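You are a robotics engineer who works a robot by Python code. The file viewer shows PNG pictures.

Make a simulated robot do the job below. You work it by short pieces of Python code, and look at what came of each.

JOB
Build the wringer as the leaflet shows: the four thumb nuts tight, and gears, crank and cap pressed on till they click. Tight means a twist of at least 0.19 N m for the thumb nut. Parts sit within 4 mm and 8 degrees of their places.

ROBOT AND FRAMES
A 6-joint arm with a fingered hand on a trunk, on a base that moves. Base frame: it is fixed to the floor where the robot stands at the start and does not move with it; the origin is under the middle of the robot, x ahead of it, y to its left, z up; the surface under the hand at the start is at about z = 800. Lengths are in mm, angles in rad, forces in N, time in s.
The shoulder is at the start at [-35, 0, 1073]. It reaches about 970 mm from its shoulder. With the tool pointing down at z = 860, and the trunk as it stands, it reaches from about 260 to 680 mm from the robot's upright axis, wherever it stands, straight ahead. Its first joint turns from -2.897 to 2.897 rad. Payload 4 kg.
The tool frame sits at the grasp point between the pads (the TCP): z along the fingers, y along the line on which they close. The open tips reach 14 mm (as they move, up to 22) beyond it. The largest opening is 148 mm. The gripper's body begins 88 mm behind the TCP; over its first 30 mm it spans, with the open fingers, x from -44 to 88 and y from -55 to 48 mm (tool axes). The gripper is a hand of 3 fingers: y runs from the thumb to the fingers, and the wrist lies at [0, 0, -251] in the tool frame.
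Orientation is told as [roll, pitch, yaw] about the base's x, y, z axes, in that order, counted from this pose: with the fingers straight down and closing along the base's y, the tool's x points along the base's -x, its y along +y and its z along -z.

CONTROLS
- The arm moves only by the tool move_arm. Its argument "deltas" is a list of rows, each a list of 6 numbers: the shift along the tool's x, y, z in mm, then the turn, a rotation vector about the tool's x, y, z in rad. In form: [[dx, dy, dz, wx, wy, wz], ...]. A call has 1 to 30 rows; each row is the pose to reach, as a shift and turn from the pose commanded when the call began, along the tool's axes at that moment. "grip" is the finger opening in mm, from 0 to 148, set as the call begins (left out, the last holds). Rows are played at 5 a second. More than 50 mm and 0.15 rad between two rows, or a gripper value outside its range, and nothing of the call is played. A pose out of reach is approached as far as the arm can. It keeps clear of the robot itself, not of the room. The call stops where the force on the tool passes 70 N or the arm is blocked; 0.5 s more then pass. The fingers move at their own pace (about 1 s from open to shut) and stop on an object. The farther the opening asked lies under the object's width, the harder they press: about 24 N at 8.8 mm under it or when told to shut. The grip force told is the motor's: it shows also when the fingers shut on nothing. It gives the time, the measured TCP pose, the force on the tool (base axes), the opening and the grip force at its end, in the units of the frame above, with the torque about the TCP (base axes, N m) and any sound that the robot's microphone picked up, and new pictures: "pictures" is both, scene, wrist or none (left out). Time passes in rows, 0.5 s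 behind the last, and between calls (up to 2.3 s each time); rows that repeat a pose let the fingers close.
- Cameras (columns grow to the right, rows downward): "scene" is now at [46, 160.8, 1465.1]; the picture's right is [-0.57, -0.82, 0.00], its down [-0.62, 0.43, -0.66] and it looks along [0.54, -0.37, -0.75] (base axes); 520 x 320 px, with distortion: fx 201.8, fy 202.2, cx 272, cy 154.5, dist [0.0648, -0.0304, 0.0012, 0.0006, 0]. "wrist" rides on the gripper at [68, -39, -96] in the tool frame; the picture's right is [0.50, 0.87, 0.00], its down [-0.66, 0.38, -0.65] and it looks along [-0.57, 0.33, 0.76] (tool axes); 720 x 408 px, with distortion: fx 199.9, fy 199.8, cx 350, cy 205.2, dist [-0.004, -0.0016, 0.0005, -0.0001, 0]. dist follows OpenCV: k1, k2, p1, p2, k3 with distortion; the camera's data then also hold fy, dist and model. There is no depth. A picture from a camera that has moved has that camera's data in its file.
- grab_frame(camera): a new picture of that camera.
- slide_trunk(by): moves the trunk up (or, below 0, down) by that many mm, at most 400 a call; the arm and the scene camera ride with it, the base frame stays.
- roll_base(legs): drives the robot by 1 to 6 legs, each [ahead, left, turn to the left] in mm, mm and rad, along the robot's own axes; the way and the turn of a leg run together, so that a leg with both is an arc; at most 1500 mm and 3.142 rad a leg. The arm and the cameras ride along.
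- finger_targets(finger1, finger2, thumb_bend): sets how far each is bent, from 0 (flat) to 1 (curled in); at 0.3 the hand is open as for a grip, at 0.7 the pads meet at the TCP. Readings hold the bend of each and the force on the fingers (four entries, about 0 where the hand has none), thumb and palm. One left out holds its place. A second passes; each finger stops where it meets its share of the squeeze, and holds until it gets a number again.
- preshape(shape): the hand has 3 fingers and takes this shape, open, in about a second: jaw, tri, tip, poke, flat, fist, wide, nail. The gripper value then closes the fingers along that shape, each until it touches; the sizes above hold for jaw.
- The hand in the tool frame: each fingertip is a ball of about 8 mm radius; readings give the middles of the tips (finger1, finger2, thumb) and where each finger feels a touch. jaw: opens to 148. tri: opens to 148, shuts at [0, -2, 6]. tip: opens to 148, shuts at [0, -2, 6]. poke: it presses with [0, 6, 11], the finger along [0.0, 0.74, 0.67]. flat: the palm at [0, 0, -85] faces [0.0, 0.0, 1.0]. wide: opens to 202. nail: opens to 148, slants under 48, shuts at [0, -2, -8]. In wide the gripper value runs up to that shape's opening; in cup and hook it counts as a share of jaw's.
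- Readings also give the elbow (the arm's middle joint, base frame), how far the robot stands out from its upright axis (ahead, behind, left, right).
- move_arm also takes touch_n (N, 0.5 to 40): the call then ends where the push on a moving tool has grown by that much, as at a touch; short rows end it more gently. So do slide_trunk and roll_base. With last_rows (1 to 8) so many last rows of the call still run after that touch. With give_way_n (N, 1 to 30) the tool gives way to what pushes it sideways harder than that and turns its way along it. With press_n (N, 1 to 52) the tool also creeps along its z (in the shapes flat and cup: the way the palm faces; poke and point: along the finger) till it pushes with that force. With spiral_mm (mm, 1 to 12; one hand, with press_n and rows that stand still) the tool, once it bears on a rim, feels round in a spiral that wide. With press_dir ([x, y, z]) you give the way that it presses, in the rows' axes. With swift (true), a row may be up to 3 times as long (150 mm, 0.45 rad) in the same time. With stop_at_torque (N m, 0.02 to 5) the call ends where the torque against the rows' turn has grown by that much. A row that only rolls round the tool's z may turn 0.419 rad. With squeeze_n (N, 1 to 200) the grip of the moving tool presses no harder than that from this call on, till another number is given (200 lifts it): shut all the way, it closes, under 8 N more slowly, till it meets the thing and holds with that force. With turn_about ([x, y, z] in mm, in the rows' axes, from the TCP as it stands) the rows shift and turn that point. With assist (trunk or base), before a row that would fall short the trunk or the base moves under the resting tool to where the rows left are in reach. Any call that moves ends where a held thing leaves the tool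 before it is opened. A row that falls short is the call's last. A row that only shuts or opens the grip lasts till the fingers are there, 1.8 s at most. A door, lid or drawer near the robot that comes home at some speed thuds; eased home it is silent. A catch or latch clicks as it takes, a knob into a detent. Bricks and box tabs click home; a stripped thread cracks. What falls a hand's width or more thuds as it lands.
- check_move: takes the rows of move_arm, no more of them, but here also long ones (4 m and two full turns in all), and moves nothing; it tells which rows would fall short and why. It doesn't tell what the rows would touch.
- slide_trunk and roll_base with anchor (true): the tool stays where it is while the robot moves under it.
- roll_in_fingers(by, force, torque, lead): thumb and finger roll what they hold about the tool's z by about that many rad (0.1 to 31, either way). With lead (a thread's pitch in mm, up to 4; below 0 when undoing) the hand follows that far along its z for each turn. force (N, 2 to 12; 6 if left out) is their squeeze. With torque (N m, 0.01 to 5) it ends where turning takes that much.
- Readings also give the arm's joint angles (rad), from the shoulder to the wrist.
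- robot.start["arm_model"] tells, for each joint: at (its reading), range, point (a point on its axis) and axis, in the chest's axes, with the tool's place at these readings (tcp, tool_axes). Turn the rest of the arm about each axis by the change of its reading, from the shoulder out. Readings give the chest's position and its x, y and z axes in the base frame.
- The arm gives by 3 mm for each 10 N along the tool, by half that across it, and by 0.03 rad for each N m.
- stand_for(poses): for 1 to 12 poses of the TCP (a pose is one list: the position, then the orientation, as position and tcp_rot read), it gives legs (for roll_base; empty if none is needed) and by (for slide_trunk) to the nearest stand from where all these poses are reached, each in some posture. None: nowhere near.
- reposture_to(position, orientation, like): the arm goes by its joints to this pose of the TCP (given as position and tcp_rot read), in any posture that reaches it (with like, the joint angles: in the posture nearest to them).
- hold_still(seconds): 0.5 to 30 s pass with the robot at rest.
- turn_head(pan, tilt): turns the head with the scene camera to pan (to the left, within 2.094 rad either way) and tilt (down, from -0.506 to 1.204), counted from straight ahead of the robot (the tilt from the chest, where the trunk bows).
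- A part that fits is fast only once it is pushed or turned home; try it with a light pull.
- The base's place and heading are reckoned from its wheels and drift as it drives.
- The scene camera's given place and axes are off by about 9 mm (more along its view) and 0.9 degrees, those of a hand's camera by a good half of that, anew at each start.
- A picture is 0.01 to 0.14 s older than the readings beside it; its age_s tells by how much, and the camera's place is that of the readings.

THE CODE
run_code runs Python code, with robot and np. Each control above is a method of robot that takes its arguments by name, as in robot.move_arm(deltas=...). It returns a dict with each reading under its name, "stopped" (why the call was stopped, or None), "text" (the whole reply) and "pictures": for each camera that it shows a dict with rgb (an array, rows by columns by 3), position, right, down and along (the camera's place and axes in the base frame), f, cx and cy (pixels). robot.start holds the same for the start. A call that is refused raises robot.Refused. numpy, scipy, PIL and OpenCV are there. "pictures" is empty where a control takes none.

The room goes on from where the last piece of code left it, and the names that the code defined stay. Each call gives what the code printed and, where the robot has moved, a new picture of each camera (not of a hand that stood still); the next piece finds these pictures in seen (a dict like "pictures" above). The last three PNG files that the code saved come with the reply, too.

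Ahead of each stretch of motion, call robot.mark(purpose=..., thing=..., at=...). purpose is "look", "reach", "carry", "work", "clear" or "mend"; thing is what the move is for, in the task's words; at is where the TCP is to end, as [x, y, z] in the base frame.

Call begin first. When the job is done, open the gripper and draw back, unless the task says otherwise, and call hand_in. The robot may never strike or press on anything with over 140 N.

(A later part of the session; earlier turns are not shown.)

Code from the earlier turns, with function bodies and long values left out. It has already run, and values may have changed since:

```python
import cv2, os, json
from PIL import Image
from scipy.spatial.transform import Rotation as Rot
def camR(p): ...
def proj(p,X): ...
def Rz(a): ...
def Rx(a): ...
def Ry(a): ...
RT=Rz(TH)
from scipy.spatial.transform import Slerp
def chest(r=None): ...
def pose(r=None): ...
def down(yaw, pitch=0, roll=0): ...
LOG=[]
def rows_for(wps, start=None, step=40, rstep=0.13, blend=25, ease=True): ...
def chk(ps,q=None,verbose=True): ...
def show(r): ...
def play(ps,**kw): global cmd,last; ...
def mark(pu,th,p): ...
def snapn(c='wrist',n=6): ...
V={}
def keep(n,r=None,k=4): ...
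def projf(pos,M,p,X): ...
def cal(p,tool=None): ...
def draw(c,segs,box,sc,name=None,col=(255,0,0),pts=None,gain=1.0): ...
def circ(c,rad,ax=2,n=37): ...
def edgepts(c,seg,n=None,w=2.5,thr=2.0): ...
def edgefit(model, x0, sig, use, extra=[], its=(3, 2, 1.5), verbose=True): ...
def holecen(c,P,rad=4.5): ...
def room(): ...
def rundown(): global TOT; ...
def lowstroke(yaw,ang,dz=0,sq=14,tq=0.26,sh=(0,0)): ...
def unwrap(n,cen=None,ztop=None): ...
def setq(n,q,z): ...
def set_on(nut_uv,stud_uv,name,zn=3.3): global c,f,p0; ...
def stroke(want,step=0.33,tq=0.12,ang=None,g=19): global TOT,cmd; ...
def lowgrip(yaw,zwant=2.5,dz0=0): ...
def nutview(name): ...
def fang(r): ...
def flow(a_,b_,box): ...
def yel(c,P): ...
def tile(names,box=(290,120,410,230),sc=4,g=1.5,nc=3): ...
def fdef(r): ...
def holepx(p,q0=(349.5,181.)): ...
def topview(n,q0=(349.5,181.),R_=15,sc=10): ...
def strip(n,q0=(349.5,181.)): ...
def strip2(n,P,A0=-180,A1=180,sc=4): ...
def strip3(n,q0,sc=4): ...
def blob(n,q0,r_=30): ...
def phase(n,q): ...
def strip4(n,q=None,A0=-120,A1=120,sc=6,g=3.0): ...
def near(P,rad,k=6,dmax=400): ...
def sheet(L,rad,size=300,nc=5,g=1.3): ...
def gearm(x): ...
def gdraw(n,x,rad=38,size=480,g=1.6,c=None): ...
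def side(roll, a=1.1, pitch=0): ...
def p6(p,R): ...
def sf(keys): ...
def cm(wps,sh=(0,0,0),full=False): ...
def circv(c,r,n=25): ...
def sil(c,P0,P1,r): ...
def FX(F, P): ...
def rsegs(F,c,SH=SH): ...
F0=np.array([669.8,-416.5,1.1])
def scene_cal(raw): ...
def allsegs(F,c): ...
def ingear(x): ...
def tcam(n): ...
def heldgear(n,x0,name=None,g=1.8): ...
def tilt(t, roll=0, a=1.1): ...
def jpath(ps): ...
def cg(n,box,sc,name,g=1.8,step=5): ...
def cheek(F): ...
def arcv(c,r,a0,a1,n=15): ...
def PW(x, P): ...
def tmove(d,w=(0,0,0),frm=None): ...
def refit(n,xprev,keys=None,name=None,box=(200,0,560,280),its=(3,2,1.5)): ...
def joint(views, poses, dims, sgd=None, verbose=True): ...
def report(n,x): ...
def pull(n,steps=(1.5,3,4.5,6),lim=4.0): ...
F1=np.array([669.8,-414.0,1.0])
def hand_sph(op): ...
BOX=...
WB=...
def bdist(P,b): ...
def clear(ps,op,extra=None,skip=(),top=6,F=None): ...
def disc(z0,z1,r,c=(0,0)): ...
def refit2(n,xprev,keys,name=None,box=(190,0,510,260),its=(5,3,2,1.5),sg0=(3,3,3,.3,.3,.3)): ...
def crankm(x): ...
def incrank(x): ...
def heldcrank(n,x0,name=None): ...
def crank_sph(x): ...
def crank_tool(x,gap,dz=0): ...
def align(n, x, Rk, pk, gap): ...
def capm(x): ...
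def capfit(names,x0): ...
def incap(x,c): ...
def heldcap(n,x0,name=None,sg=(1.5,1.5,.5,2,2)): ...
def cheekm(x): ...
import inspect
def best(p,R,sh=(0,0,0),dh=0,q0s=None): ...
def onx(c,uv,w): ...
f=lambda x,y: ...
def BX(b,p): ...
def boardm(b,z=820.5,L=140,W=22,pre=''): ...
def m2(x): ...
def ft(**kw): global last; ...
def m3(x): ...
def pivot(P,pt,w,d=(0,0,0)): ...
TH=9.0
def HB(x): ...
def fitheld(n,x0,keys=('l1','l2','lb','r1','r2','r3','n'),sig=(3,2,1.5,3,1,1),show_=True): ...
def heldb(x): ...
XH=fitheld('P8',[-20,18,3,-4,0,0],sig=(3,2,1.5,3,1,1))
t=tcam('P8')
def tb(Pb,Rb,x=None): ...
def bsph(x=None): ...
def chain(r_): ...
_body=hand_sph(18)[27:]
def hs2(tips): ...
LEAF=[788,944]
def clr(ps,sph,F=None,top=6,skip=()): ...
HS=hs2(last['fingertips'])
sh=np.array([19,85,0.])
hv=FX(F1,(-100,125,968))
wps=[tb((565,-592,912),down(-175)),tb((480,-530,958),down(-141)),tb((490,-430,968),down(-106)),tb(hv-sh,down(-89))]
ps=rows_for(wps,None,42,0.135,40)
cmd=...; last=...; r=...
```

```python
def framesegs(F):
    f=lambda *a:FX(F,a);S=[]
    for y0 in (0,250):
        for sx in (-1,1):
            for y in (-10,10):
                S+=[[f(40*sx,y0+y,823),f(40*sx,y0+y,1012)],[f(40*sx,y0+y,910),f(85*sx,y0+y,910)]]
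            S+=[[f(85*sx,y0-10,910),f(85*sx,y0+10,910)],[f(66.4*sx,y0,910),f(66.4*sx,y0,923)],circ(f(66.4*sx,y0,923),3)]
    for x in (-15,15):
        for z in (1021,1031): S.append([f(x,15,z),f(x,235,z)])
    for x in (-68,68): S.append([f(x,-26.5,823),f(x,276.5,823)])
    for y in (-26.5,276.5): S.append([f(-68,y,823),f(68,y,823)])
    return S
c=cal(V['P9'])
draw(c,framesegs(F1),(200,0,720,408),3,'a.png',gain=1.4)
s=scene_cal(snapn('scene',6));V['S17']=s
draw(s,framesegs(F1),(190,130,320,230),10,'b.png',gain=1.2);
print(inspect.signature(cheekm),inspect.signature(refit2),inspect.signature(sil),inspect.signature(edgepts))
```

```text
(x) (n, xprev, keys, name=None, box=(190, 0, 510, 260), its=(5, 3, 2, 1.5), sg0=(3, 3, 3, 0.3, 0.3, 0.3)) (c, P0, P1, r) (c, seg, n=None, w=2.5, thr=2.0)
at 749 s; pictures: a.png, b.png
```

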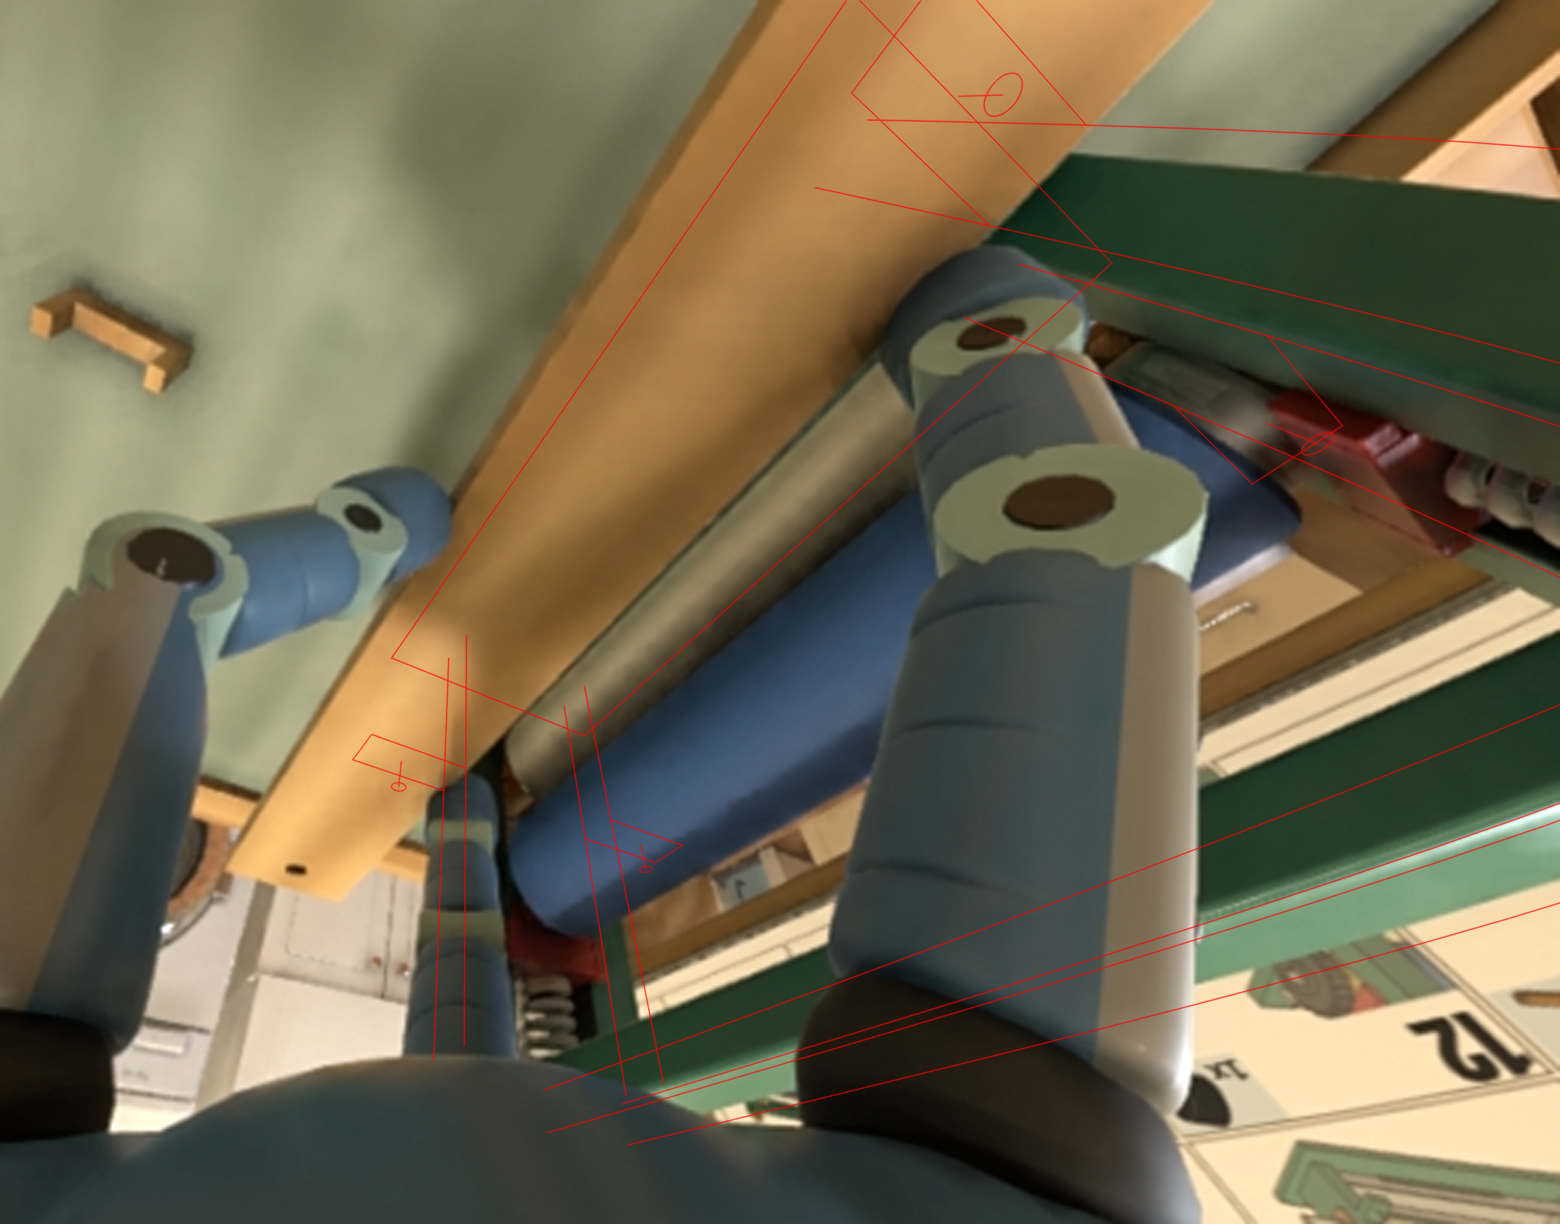

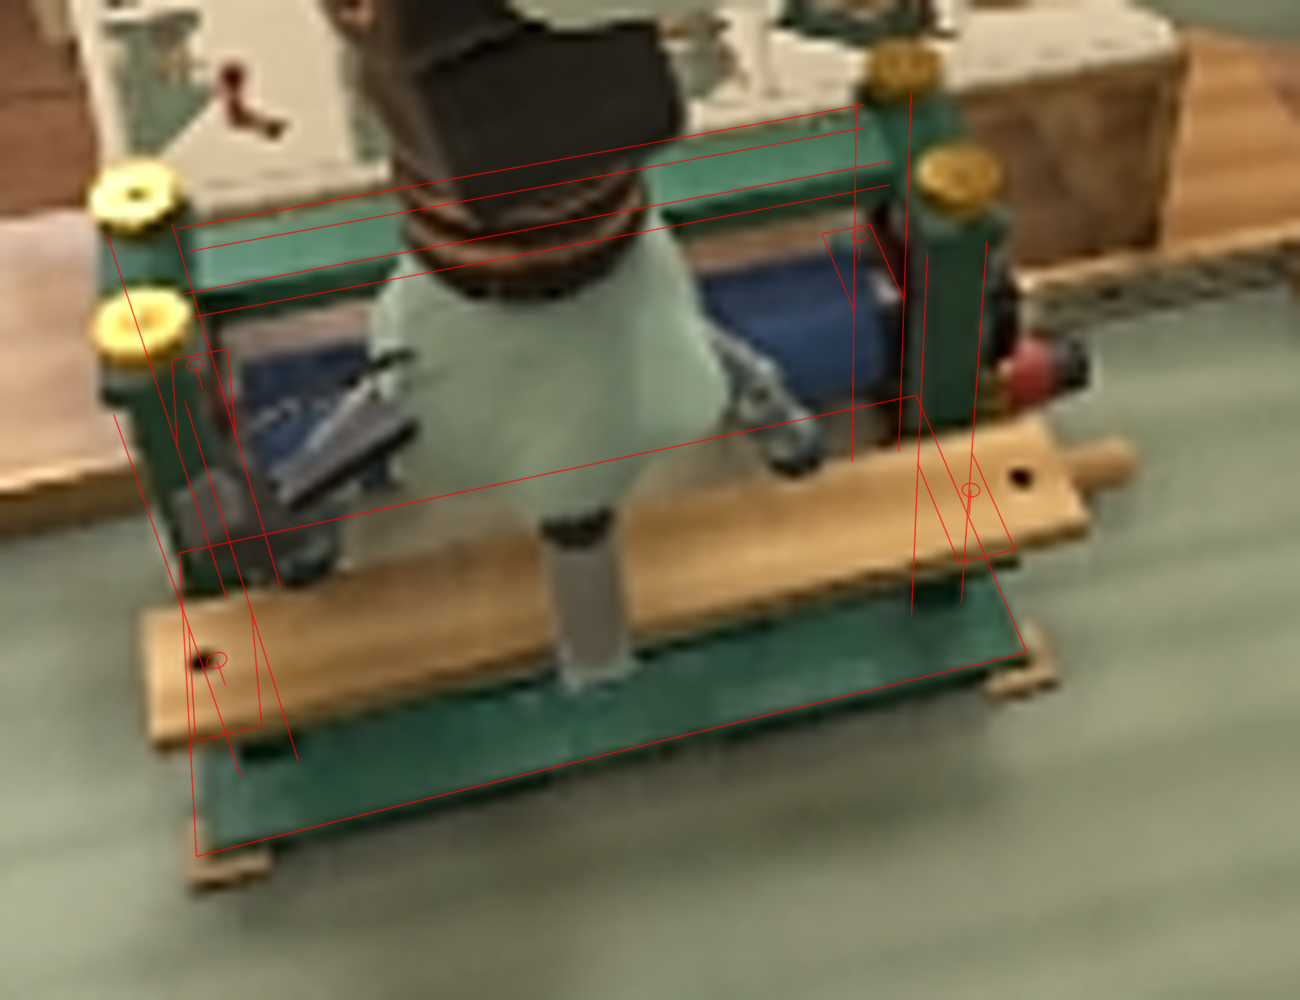

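```python
cands=[]
for k,p in V.items():
    if p['rgb'].shape[1]!=720 or 'tool' not in p: continue
    c_=cal(p)
    for nm,pl in {'FR':(-66.4,0,916),'FL':(-66.4,250,916),'BR':(66.4,0,916),'BL':(66.4,250,916)}.items():
        P=FX(F1,pl);X=(P-c_['position'])@camR(c_)
        if X[2]<30: continue
        q=proj(c_,P)[0]
        if 25<q[0]<695 and 25<q[1]<330 and np.linalg.norm(X)<215: cands.append((nm,k,round(np.linalg.norm(X)),q.round()))
for nm in ('FR','FL','BR','BL'): print(nm,[(k,d) for n_,k,d,q in cands if n_==nm])
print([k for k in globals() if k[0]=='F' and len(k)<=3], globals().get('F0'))
```

```text
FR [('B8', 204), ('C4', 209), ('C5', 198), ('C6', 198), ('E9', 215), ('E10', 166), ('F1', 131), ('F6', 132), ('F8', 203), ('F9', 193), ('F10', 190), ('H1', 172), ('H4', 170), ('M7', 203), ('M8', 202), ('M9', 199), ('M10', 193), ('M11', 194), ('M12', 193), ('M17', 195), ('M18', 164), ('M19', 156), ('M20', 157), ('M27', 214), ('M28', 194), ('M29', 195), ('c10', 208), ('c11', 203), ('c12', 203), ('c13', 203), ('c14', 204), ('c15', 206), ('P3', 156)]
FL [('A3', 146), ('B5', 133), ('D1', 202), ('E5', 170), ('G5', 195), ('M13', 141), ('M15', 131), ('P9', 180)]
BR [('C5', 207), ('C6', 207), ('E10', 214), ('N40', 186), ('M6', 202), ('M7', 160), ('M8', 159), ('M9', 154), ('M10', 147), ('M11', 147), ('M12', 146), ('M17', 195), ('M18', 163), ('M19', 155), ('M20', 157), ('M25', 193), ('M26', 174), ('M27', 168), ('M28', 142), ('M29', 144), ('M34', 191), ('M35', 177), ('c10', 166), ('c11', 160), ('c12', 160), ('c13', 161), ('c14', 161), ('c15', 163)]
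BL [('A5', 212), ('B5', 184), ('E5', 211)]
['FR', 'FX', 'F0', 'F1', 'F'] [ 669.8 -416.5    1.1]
at 749 s; pictures: none, as the robot has not moved
```

```python
def pincrop(k,pl,F,half=45,sc=4,gain=1.4,segs=None):
    c_=cal(V[k]);q=proj(c_,FX(F,pl))[0].astype(int)
    x0=int(np.clip(q[0]-half,0,720-2*half));y0=int(np.clip(q[1]-half,0,408-2*half))
    im=draw(c_,framesegs(F) if segs is None else segs,(x0,y0,x0+2*half,y0+2*half),sc,gain=gain);cv2.putText(im,'%s %d %d'%(k,x0,y0),(5,20),0,.6,(255,255,0),2);return im
FRp,FLp,BRp,BLp=(-62,0,912),(-62,250,912),(62,0,912),(62,250,912)
L=[('F1',FRp,F0),('F6',FRp,F0),('E10',FRp,F0),('H1',FRp,F0),('M19',FRp,F1),('P3',FRp,F1),('A3',FLp,F0),('B5',FLp,F0),('E5',FLp,F0),('M13',FLp,F1),('M15',FLp,F1),('G5',FLp,F0),('M10',BRp,F1),('M28',BRp,F1),('c15',BRp,F1),('B5',BLp,F0)]
ims=[pincrop(*a) for a in L]
Image.fromarray(np.vstack([np.hstack(ims[i:i+4]) for i in range(0,16,4)])).save('a.png')
```

```text
at 749 s; pictures: a.png
```

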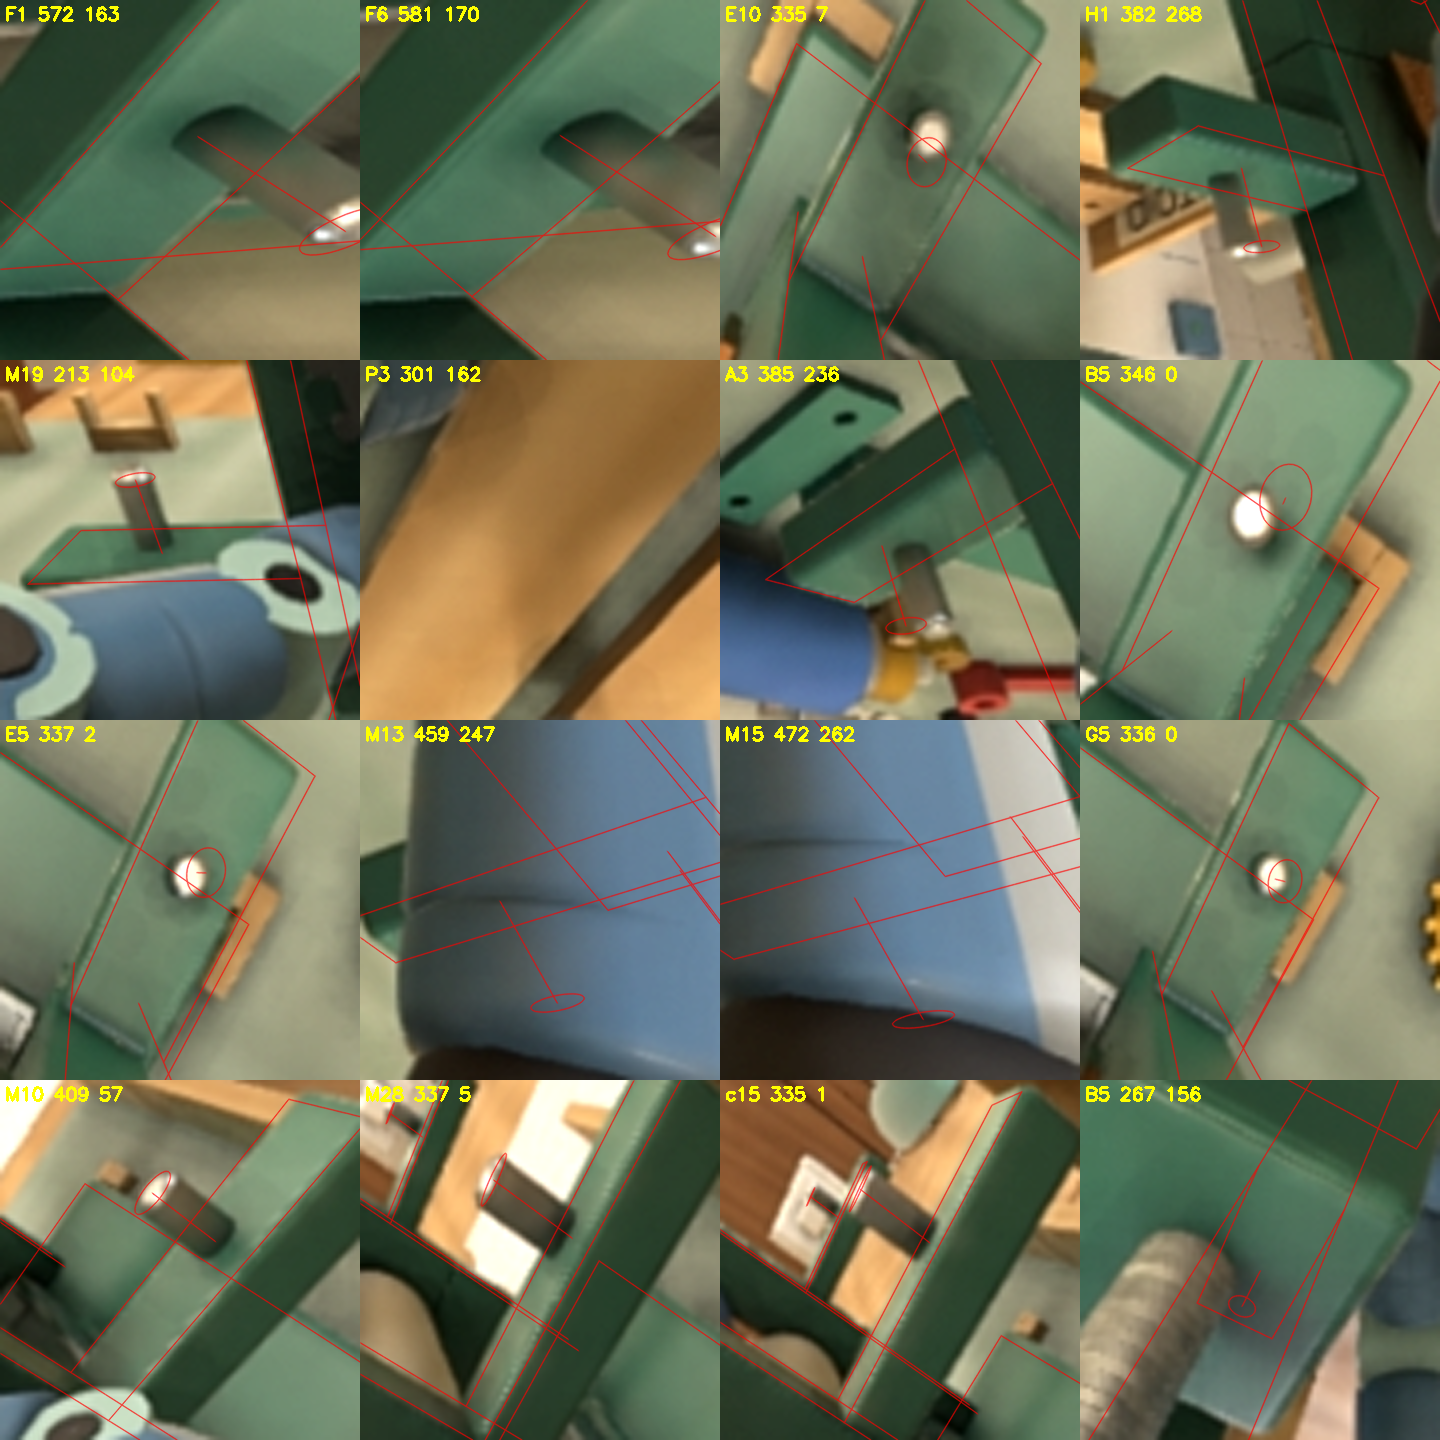

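```python
def rect(c_,F,z,xr,yr,sc=10,gain=1.4,step=10):
    xs=np.arange(xr[0],xr[1],1/sc);ys=np.arange(yr[0],yr[1],1/sc);X,Y=np.meshgrid(xs,ys)
    P=np.array([F[0],F[1],0])+np.c_[X.ravel(),Y.ravel(),np.full(X.size,z)]@Rz(np.radians(F[2])).T
    q=projf(c_['position'],camR(c_),c_,P).astype(np.float32)
    im=cv2.remap(np.clip(c_['rgb']*gain,0,255).astype(np.uint8),q[:,0].reshape(X.shape),q[:,1].reshape(X.shape),cv2.INTER_CUBIC).copy()
    for x in range(int(np.ceil(xr[0])),int(xr[1])):
        k=int(round((x-xr[0])*sc));cv2.line(im,(k,0),(k,12 if x%5==0 else 5),(255,255,0),1)
        if x%step==0: cv2.putText(im,str(x),(k-12,26),0,.45,(255,255,0),1)
    for y in range(int(np.ceil(yr[0])),int(yr[1])):
        k=int(round((y-yr[0])*sc));cv2.line(im,(0,k),(12 if y%5==0 else 5,k),(255,255,0),1)
        if y%step==0: cv2.putText(im,str(y),(14,k+4),0,.45,(255,255,0),1)
    return im
rows=[]
for k,y0 in (('E5',250),('G5',250),('B5',250),('E10',0)):
    c_=cal(V[k]);print(k,(Rz(-np.radians(F0[2]))@(c_['position']-[F0[0],F0[1],0])).round(1))
    rows.append(np.hstack([rect(c_,F0,z,(-100,-30),(y0-18,y0+18)) for z in (910,923)]))
Image.fromarray(np.vstack(rows)).save('a.png')
```

```text
E5 [ -57.9  232.5 1085.1]
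G5 [ -57.8  223.1 1108.3]
B5 [ -59.9  250.6 1049.3]
E10 [ -68.9  -20.8 1080.4]
at 749 s; pictures: a.png
```

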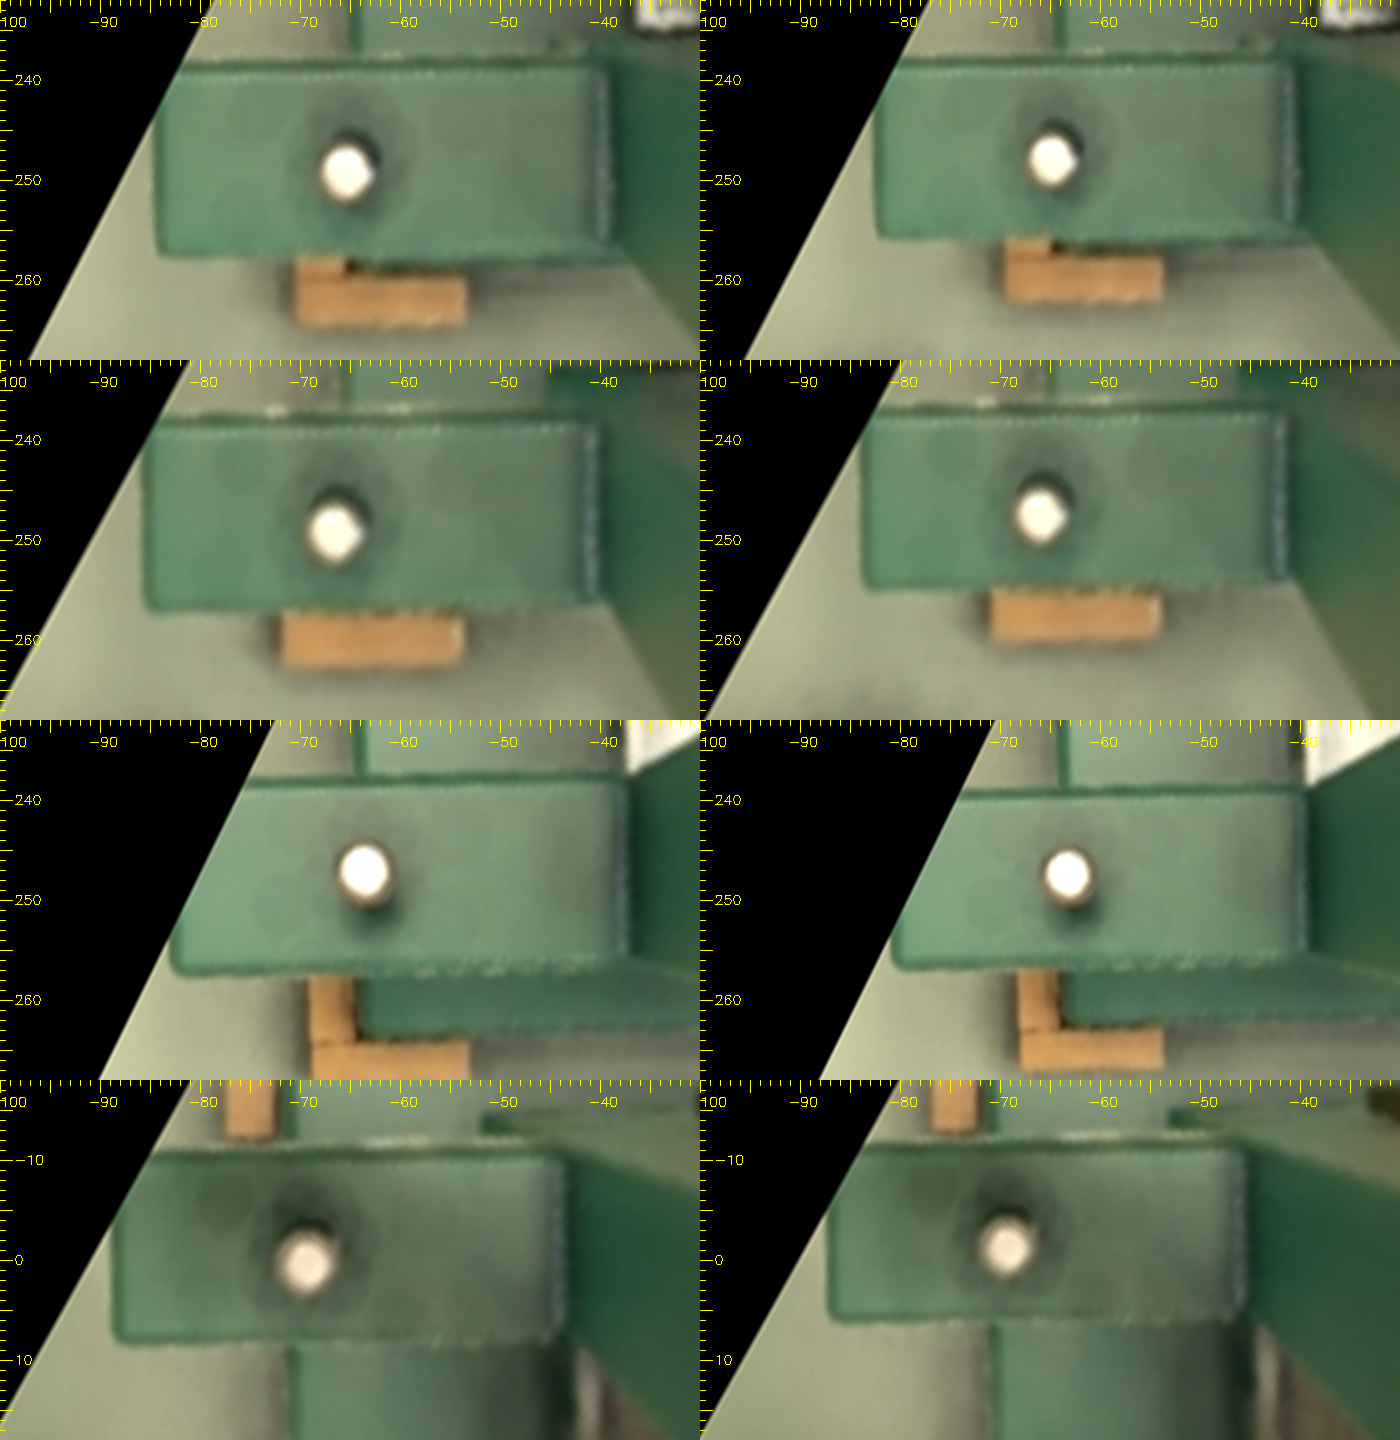

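```python
def FP(x):  # frame pose: u,v,yaw,dz,rx,ry about the frame's middle at z=920
    R=Rz(np.radians(x[2]))@Rx(np.radians(x[4]))@Ry(np.radians(x[5]));o=FX(x[:3],(0,125,920))+[0,0,x[3]]
    return lambda *a:o+R@(np.array(a,float)-[0,125,920])
def fm9(x):
    f=FP(x);m={}
    m['pLo']=[f(-40,260,935),f(-40,260,985)];m['pLi']=[f(-40,240,945),f(-40,240,995)]
    m['barT']=[f(-15,160,1031),f(-15,200,1031)];m['barB']=[f(15,175,1031),f(15,220,1031)];m['barL']=[f(-15,165,x[6]),f(-15,215,x[6])]
    m['barL2']=[f(-15,35,x[6]),f(-15,90,x[6])]
    m['pRB']=[f(40,10,972),f(40,10,1000)]
    a=sil(c,f(0,25,949),f(0,150,949),x[7]);m['ro1']=a[0];m['ro2']=a[1]
    return m
x0=[669.8,-419,1.0,0,0,0,1013,25]
draw(c,list(fm9(x0).values()),(330,0,720,408),3,'a.png',gain=1.8);
```

```text
at 749 s; pictures: a.png
```

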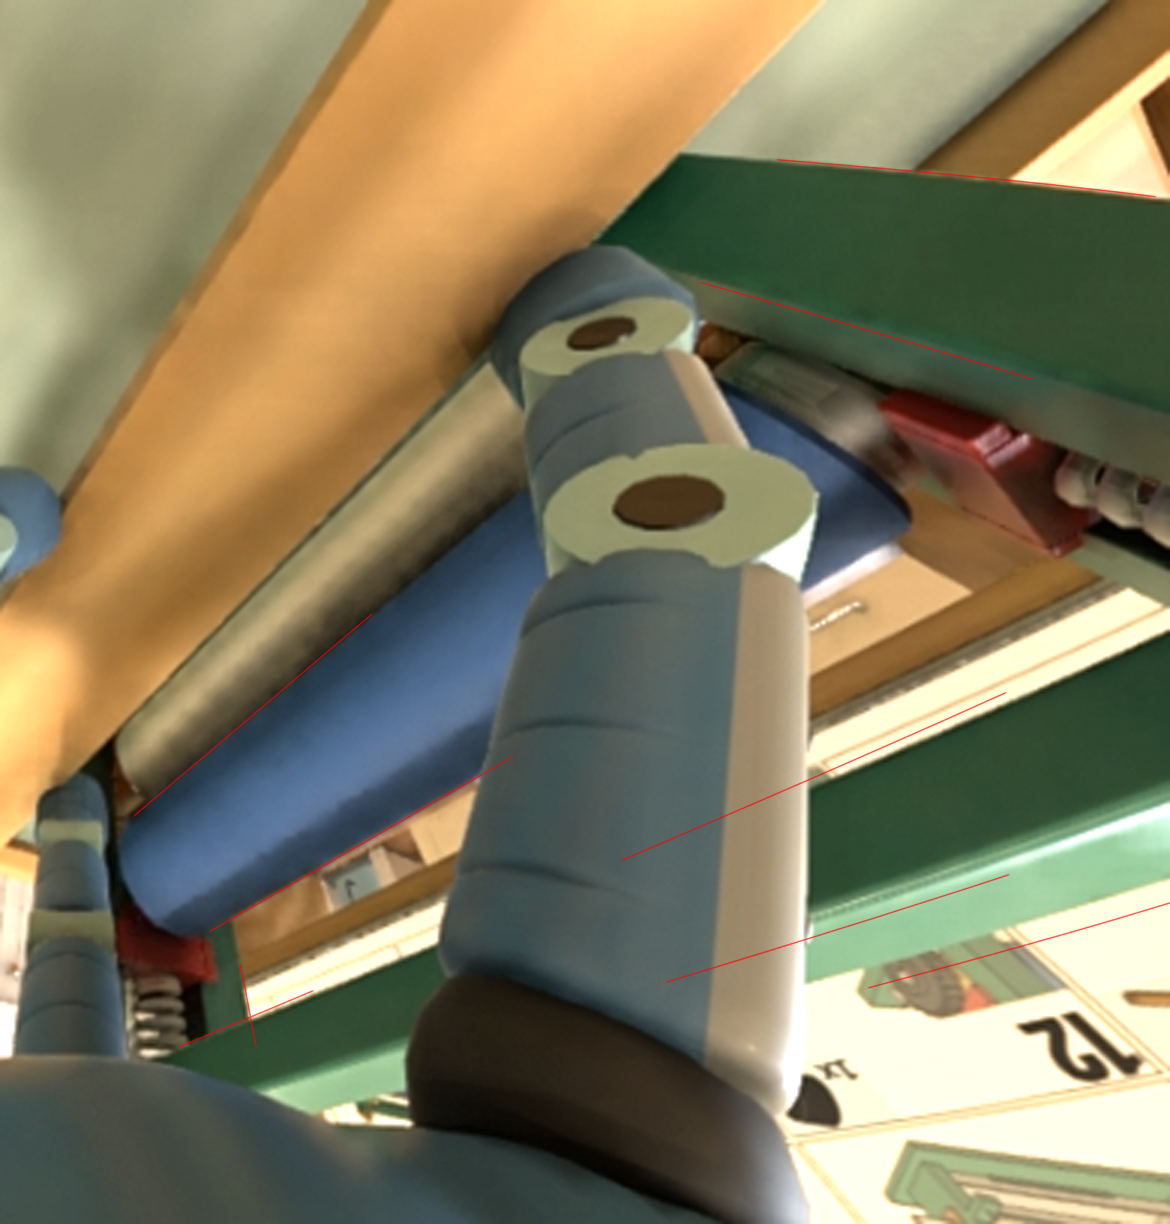

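```python
def fm9(x):
    f=FP(x);m={}
    m['pLo']=[f(-40,260,925),f(-40,260,985)];m['pLi']=[f(-40,240,948),f(-40,240,1000)]
    m['pRB']=[f(40,10,960),f(40,10,985)]
    a=sil(c,f(0,35,949),f(0,175,949),x[6]);m['ro1']=a[0]
    a=sil(c,f(0,35,949),f(0,125,949),x[6]);m['ro2']=a[1]
    return m
x9=edgefit(fm9,[669.8,-419,1.0,0,0,0,25],[3,3,.4,1,.2,.2,.5],[(c,k) for k in ('pLo','pLi','pRB','ro1','ro2')],its=(2.5,2,1.5))
XH2=fitheld('P9',XH,keys=('l1','l2','lb','r2','r3','n'),sig=(1,1,1,1,.5,.5),show_=False)
print(cmd[0]-pose()[0])
```

```text
x [ 668.88 -418.17    0.03   -0.53   -0.2     0.11   25.04] 
sd [0.3  0.11 0.07 0.15 0.09 0.2  0.07]
{'pLo': (39, 0.06, 0.26), 'pLi': (40, -0.07, 0.21), 'pRB': (9, 0.1, 0.09), 'ro1': (39, 0.01, 0.18), 'ro2': (32, 0.0, 0.1)}
x [-25.51  20.14   4.23  -0.95   0.91  -1.26] 
sd [2.28 0.22 0.52 0.38 0.22 0.1 ]
{'H': (2, 2.07, 0.69), 'l1': (22, 0.4, 0.43), 'l2': (25, 0.05, 0.39), 'lb': (33, -0.22, 0.42), 'r2': (29, 0.07, 0.93), 'r3': (32, 0.01, 0.25), 'n': (12, 0.1, 0.34)}
[0. 0. 0.]
at 749 s; pictures: none, as the robot has not moved
```

```python
t=tcam('P9')
draw(t,[v for k,v in heldb(XH).items() if k!='H'],(250,0,620,320),3,'a.png',gain=1.2)
print(holecen(t,heldb(XH)['H'],3),holecen(tcam('P8'),heldb(XH)['H'],3),proj(t,heldb(XH)['H']))
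for n in ('P8','P9'):
    t=tcam(n);m=heldb(XH);o_={}
    for k in ('l1','l2','lb','r1','r2','r3','n'):
        q=np.array(edgepts(t,m[k],w=1.5));a,b=proj(t,np.array(m[k]));d=(b-a)/np.linalg.norm(b-a)
        if len(q): e=(q-a)@[-d[1],d[0]];o_[k]=(len(e),np.median(e).round(2))
    print(n,o_)
```

```text
[298.368 289.436] [297.632 289.376] [[297.835 289.376]]
P8 {'l1': (24, np.float64(-0.05)), 'l2': (23, np.float64(0.01)), 'lb': (32, np.float64(-0.1)), 'r1': (6, np.float64(0.13)), 'r2': (40, np.float64(0.0)), 'r3': (30, np.float64(0.01)), 'n': (13, np.float64(-0.05))}
P9 {'l1': (27, np.float64(0.42)), 'l2': (23, np.float64(-0.06)), 'lb': (32, np.float64(-0.36)), 'r1': (6, np.float64(0.34)), 'r2': (31, np.float64(-0.11)), 'r3': (28, np.float64(-0.52)), 'n': (13, np.float64(-0.12))}
at 749 s; pictures: a.png
```

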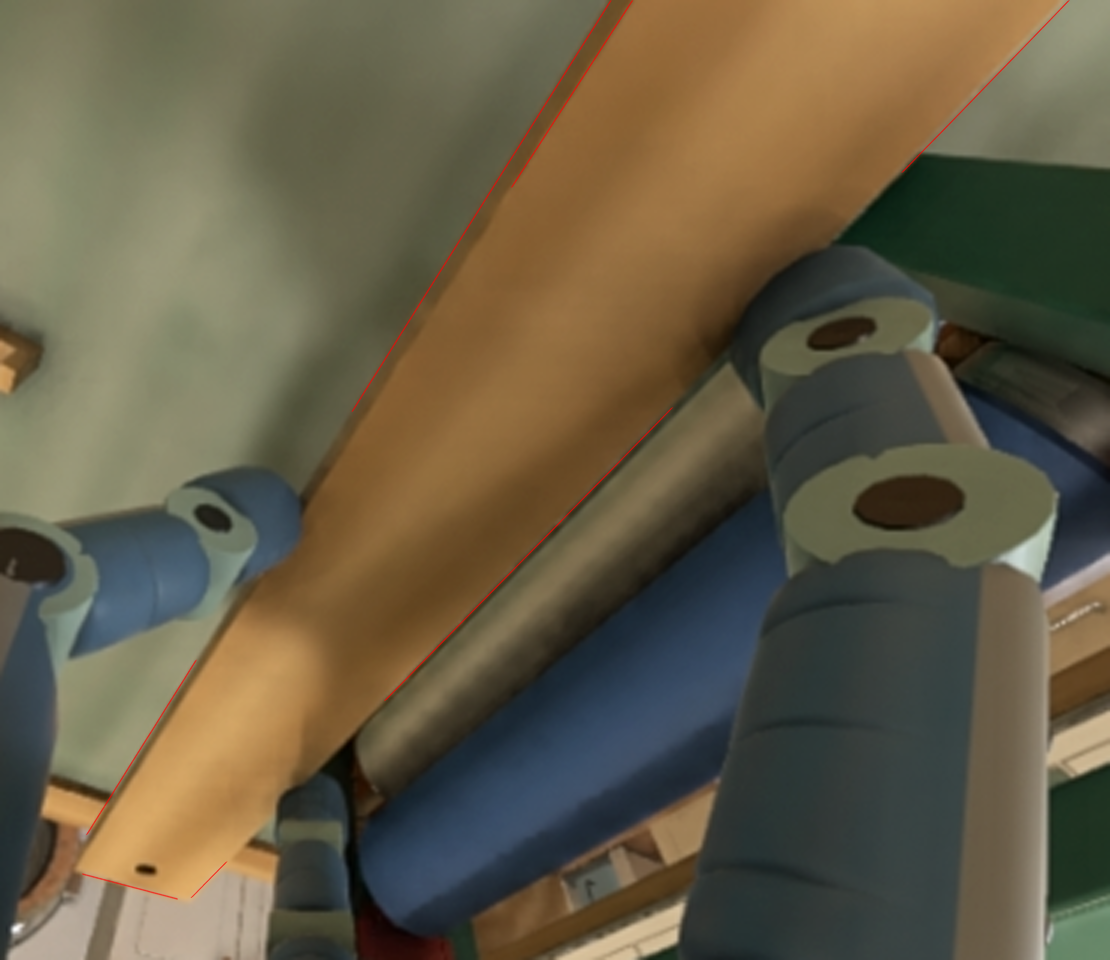

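```python
F2=np.array([669.4,-418.2,0.3])
Rb=down(-90+F2[2])
wps=[tb(FX(F2,(-72,125,955)),Rb),tb(FX(F2,(-67,125,938)),Rb)]
ps=rows_for(wps,None,10,0.1,10)
clr(ps,np.vstack([HS,bsph()]),F=F2,top=5)
r=play(ps,touch_n=6)
print(r['fingertips'],r['finger forces'])
keep('P10',k=8)
c=cal(V['P10'])
draw(c,framesegs(F2),(200,0,720,408),3,'a.png',gain=1.4);
```

```text
Traceback (most recent call last):
  File "code295", line 5, in <module>
    clr(ps,np.vstack([HS,bsph()]),F=F2,top=5)
    ~~~^^^^^^^^^^^^^^^^^^^^^^^^^^^^^^^^^^^^^^
  File "code286", line 21, in clr
    F=F or F1;best_={}
      ^^^^^^^
ValueError: The truth value of an array with more than one element is ambiguous. Use a.any() or a.all()
at 749 s; pictures: none, as the robot has not moved
```

```python
clr(ps,np.vstack([HS,bsph()]),F=list(F2),top=5)
r=play(ps,touch_n=6)
print(r['fingertips'],r['finger forces'])
keep('P10',k=8)
c=cal(V['P10'])
draw(c,framesegs(F2),(200,0,720,408),3,'a.png',gain=1.4);
```

```text
['cheekR 5.0 (row 5.0 [-140.   37.    7.])', 'cheekL 5.0 (row 5.0 [101.  36.   7.])', 'pinFL 6.1 (row 5.0 [101.  18.   8.])', 'pinFR 6.1 (row 5.0 [-140.   19.    8.])', 'rollers 6.4 (row 5.0 [-74.  46.  -5.])']
t=750.9 p [ 583.3 -273.7  941.8] rpy [ -2.2   0.3 -89.7] F [ 0.1 -0.4 -1.5] M [ 0.04  0.02 -0.01] open 76.3 gf 14.1 stop: None
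    touch: [[73.5, 40.3, 1.7], [-76.0, 40.7, 1.9], [0.3, -3.4, 6.3]]
    joints allow a turn about the tool's z of: [2.618, -3.316]
    stops so far: 1
[[72.6, 46.5, 4.3], [-75.5, 47.2, 3.0], [0.3, -7.9, 6.1]] [7.9, 6.7, 0.0, 0.0, 14.6, 0.1]
P10 cam in tool [ 66.9 -40.4 -94.3] tips [[72.6, 46.5, 4.3], [-75.5, 47.2, 3.0], [0.3, -7.9, 6.1]] [0.26, 0.23, 0.7]
at 751 s; pictures: scene, wrist, a.png
```

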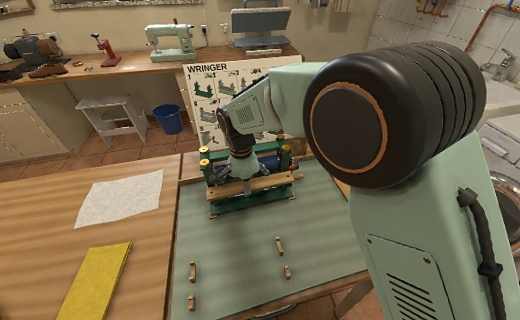

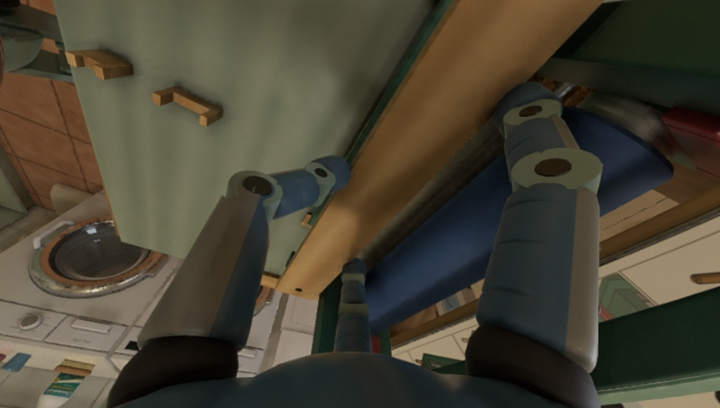

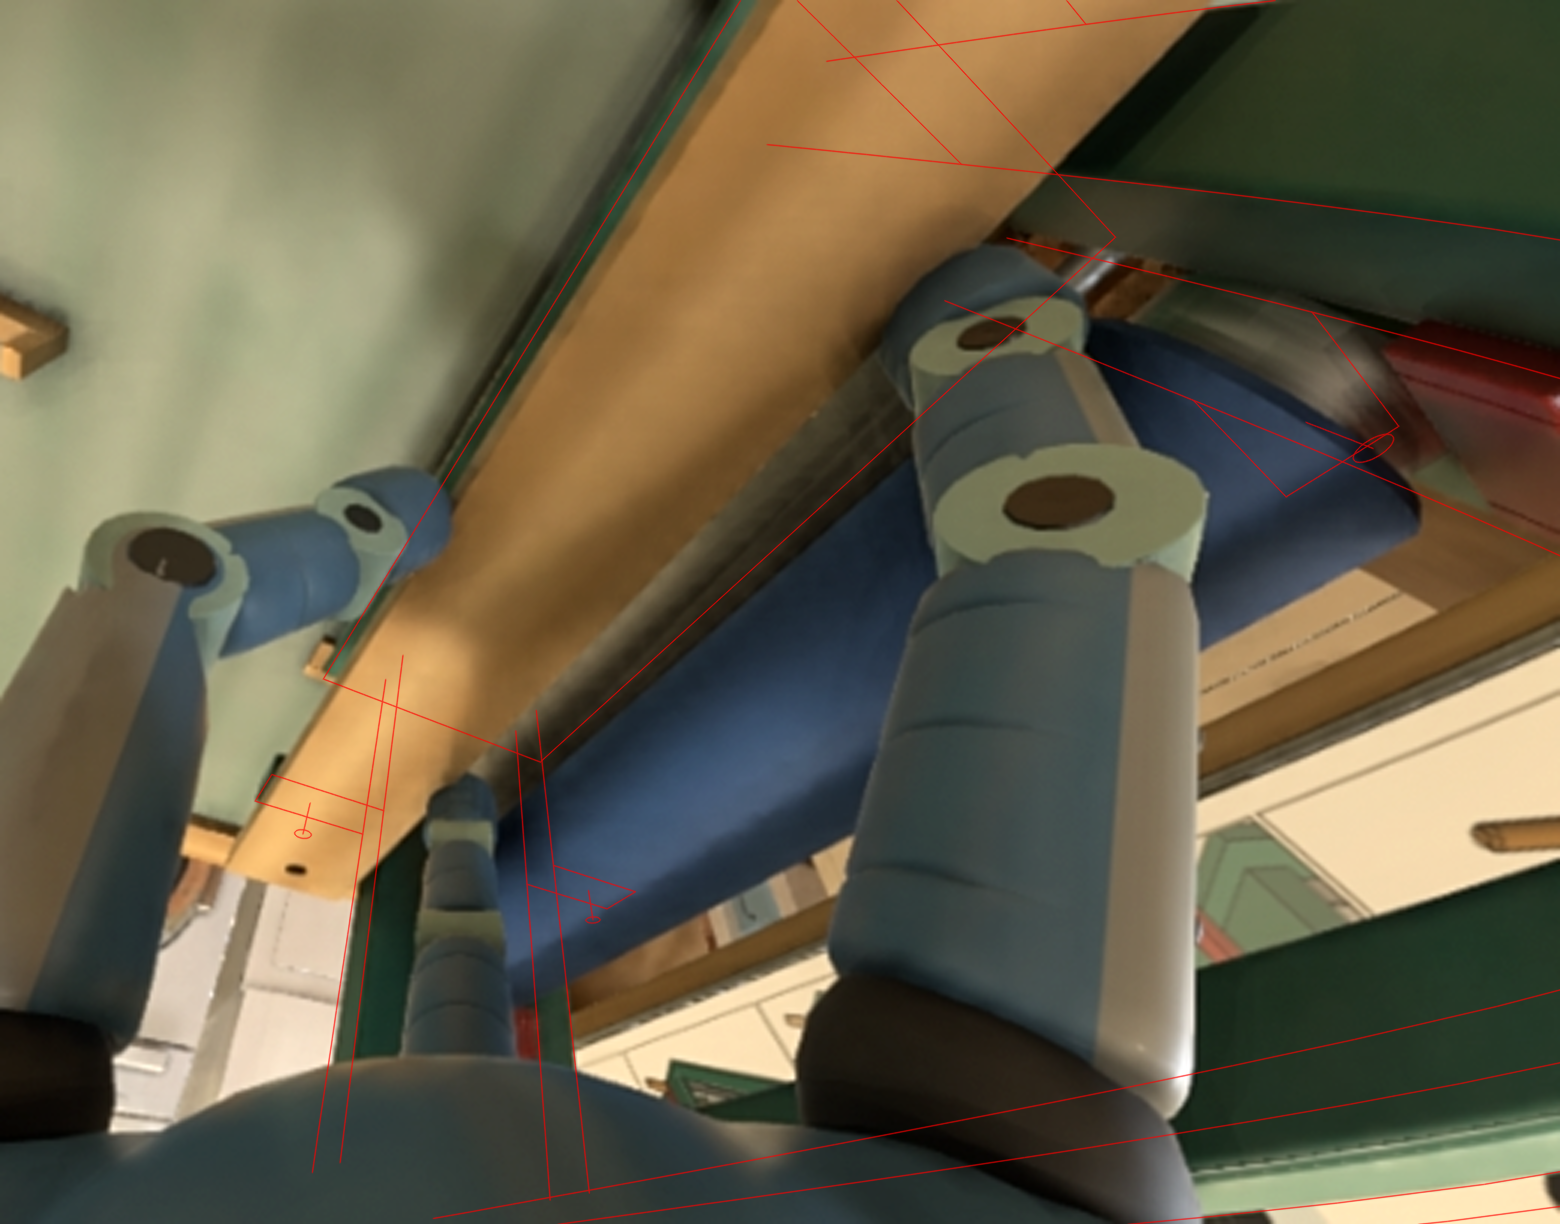

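```python
def fm10(x):
    f=FP(x);m={}
    m['pLo']=[f(-40,260,939),f(-40,260,947)];m['pLi']=[f(-40,240,940),f(-40,240,985)]
    m['pRo']=[f(-40,-10,940),f(-40,-10,985)];m['pRi']=[f(-40,10,940),f(-40,10,982)]
    m['pRB']=[f(40,10,953),f(40,10,975)]
    m['base']=[f(-x[7],110,823),f(-x[7],235,823)];m['baseb']=[f(-x[7],110,812.3),f(-x[7],230,812.3)]
    m['br']=[f(-86,-6,899),f(-86,8,899)]
    a=sil(c,f(0,55,949),f(0,175,949),x[6]);m['ro1']=a[0]
    a=sil(c,f(0,35,949),f(0,135,949),x[6]);m['ro2']=a[1]
    a=sil(c,f(0,200,949),f(0,228,949),x[6]);m['ro3']=a[1]
    return m
keys=('pLo','pLi','pRo','pRi','pRB','base','br','ro1','ro2','ro3')
x10=edgefit(fm10,[*F2,0,0,0,25,68.5],[3,3,.6,1.2,.25,.25,.2,1],[(c,k) for k in keys],its=(2,1.5,1.5))
draw(c,list(fm10(x10).values()),(200,0,720,408),3,'a.png',gain=1.8)
draw(c,list(fm10(x10).values())+[[FP(x10)(-86,-10,z),FP(x10)(-86,10,z)] for z in (899,910)],(270,200,360,360),9,'b.png',gain=1.8)
t=tcam('P10');h=holecen(t,heldb(XH)['H'],3)
XH2=edgefit(heldb,XH,(.7,1,1,1,.3,.5),[(t,k) for k in ('l2','r1','r2','r3','n')],extra=[(t,'H',*h)],its=(1.5,1.5))
def gaps(x,xh,P=None,side_=-1):
    p,R=P or pose();pb,Rh=HB(xh);f=FP(x);o_=[]
    o=f(0,0,0);A=np.c_[f(1,0,0)-o,f(0,1,0)-o,f(0,0,1)-o]
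    for s in (-125,125):
        L=A.T@(p+R@(pb+Rh@[s,0,TH])-o);y0=0 if L[1]<125 else 250;o_.append((L-[66*side_,y0,923]).round(2))
    n=A.T@R@Rh[:,2];print('hole bottoms - pin tops (frame axes):',o_,'board tilt %.1f'%np.degrees(n[0]));return o_
gaps(x10,XH);gaps(x10,XH2);
```

```text
x [ 670.1  -418.06    0.62   -0.44    0.16    0.07   25.13   70.08] 
sd [0.21 0.09 0.14 0.18 0.08 0.18 0.06 0.39]
{'pLi': (38, -0.0, 0.16), 'pRo': (19, -0.46, 0.08), 'pRi': (18, 0.31, 0.28), 'pRB': (7, 0.49, 0.4), 'base': (25, 0.17, 0.72), 'br': (2, 0.65, 0.06), 'ro1': (40, -0.01, 0.2), 'ro2': (40, 0.02, 0.22), 'ro3': (32, 0.02, 0.2)}
x [-19.29  19.01   3.99  -2.4   -0.14  -0.28] 
sd [0.66 0.14 0.31 0.52 0.12 0.09]
{'H': (2, -0.14, 0.09), 'l2': (23, 0.01, 0.21), 'r1': (6, 0.3, 0.19), 'r2': (40, -0.08, 0.25), 'r3': (30, 0.04, 0.08), 'n': (13, -0.02, 0.11)}
hole bottoms - pin tops (frame axes): [array([-1.19,  1.02,  5.55]), array([-0.55,  1.02,  6.04])] board tilt -0.0
hole bottoms - pin tops (frame axes): [array([-0.62,  0.98,  5.35]), array([-0.41,  0.98,  5.33])] board tilt 0.2
at 751 s; pictures: a.png, b.png
```

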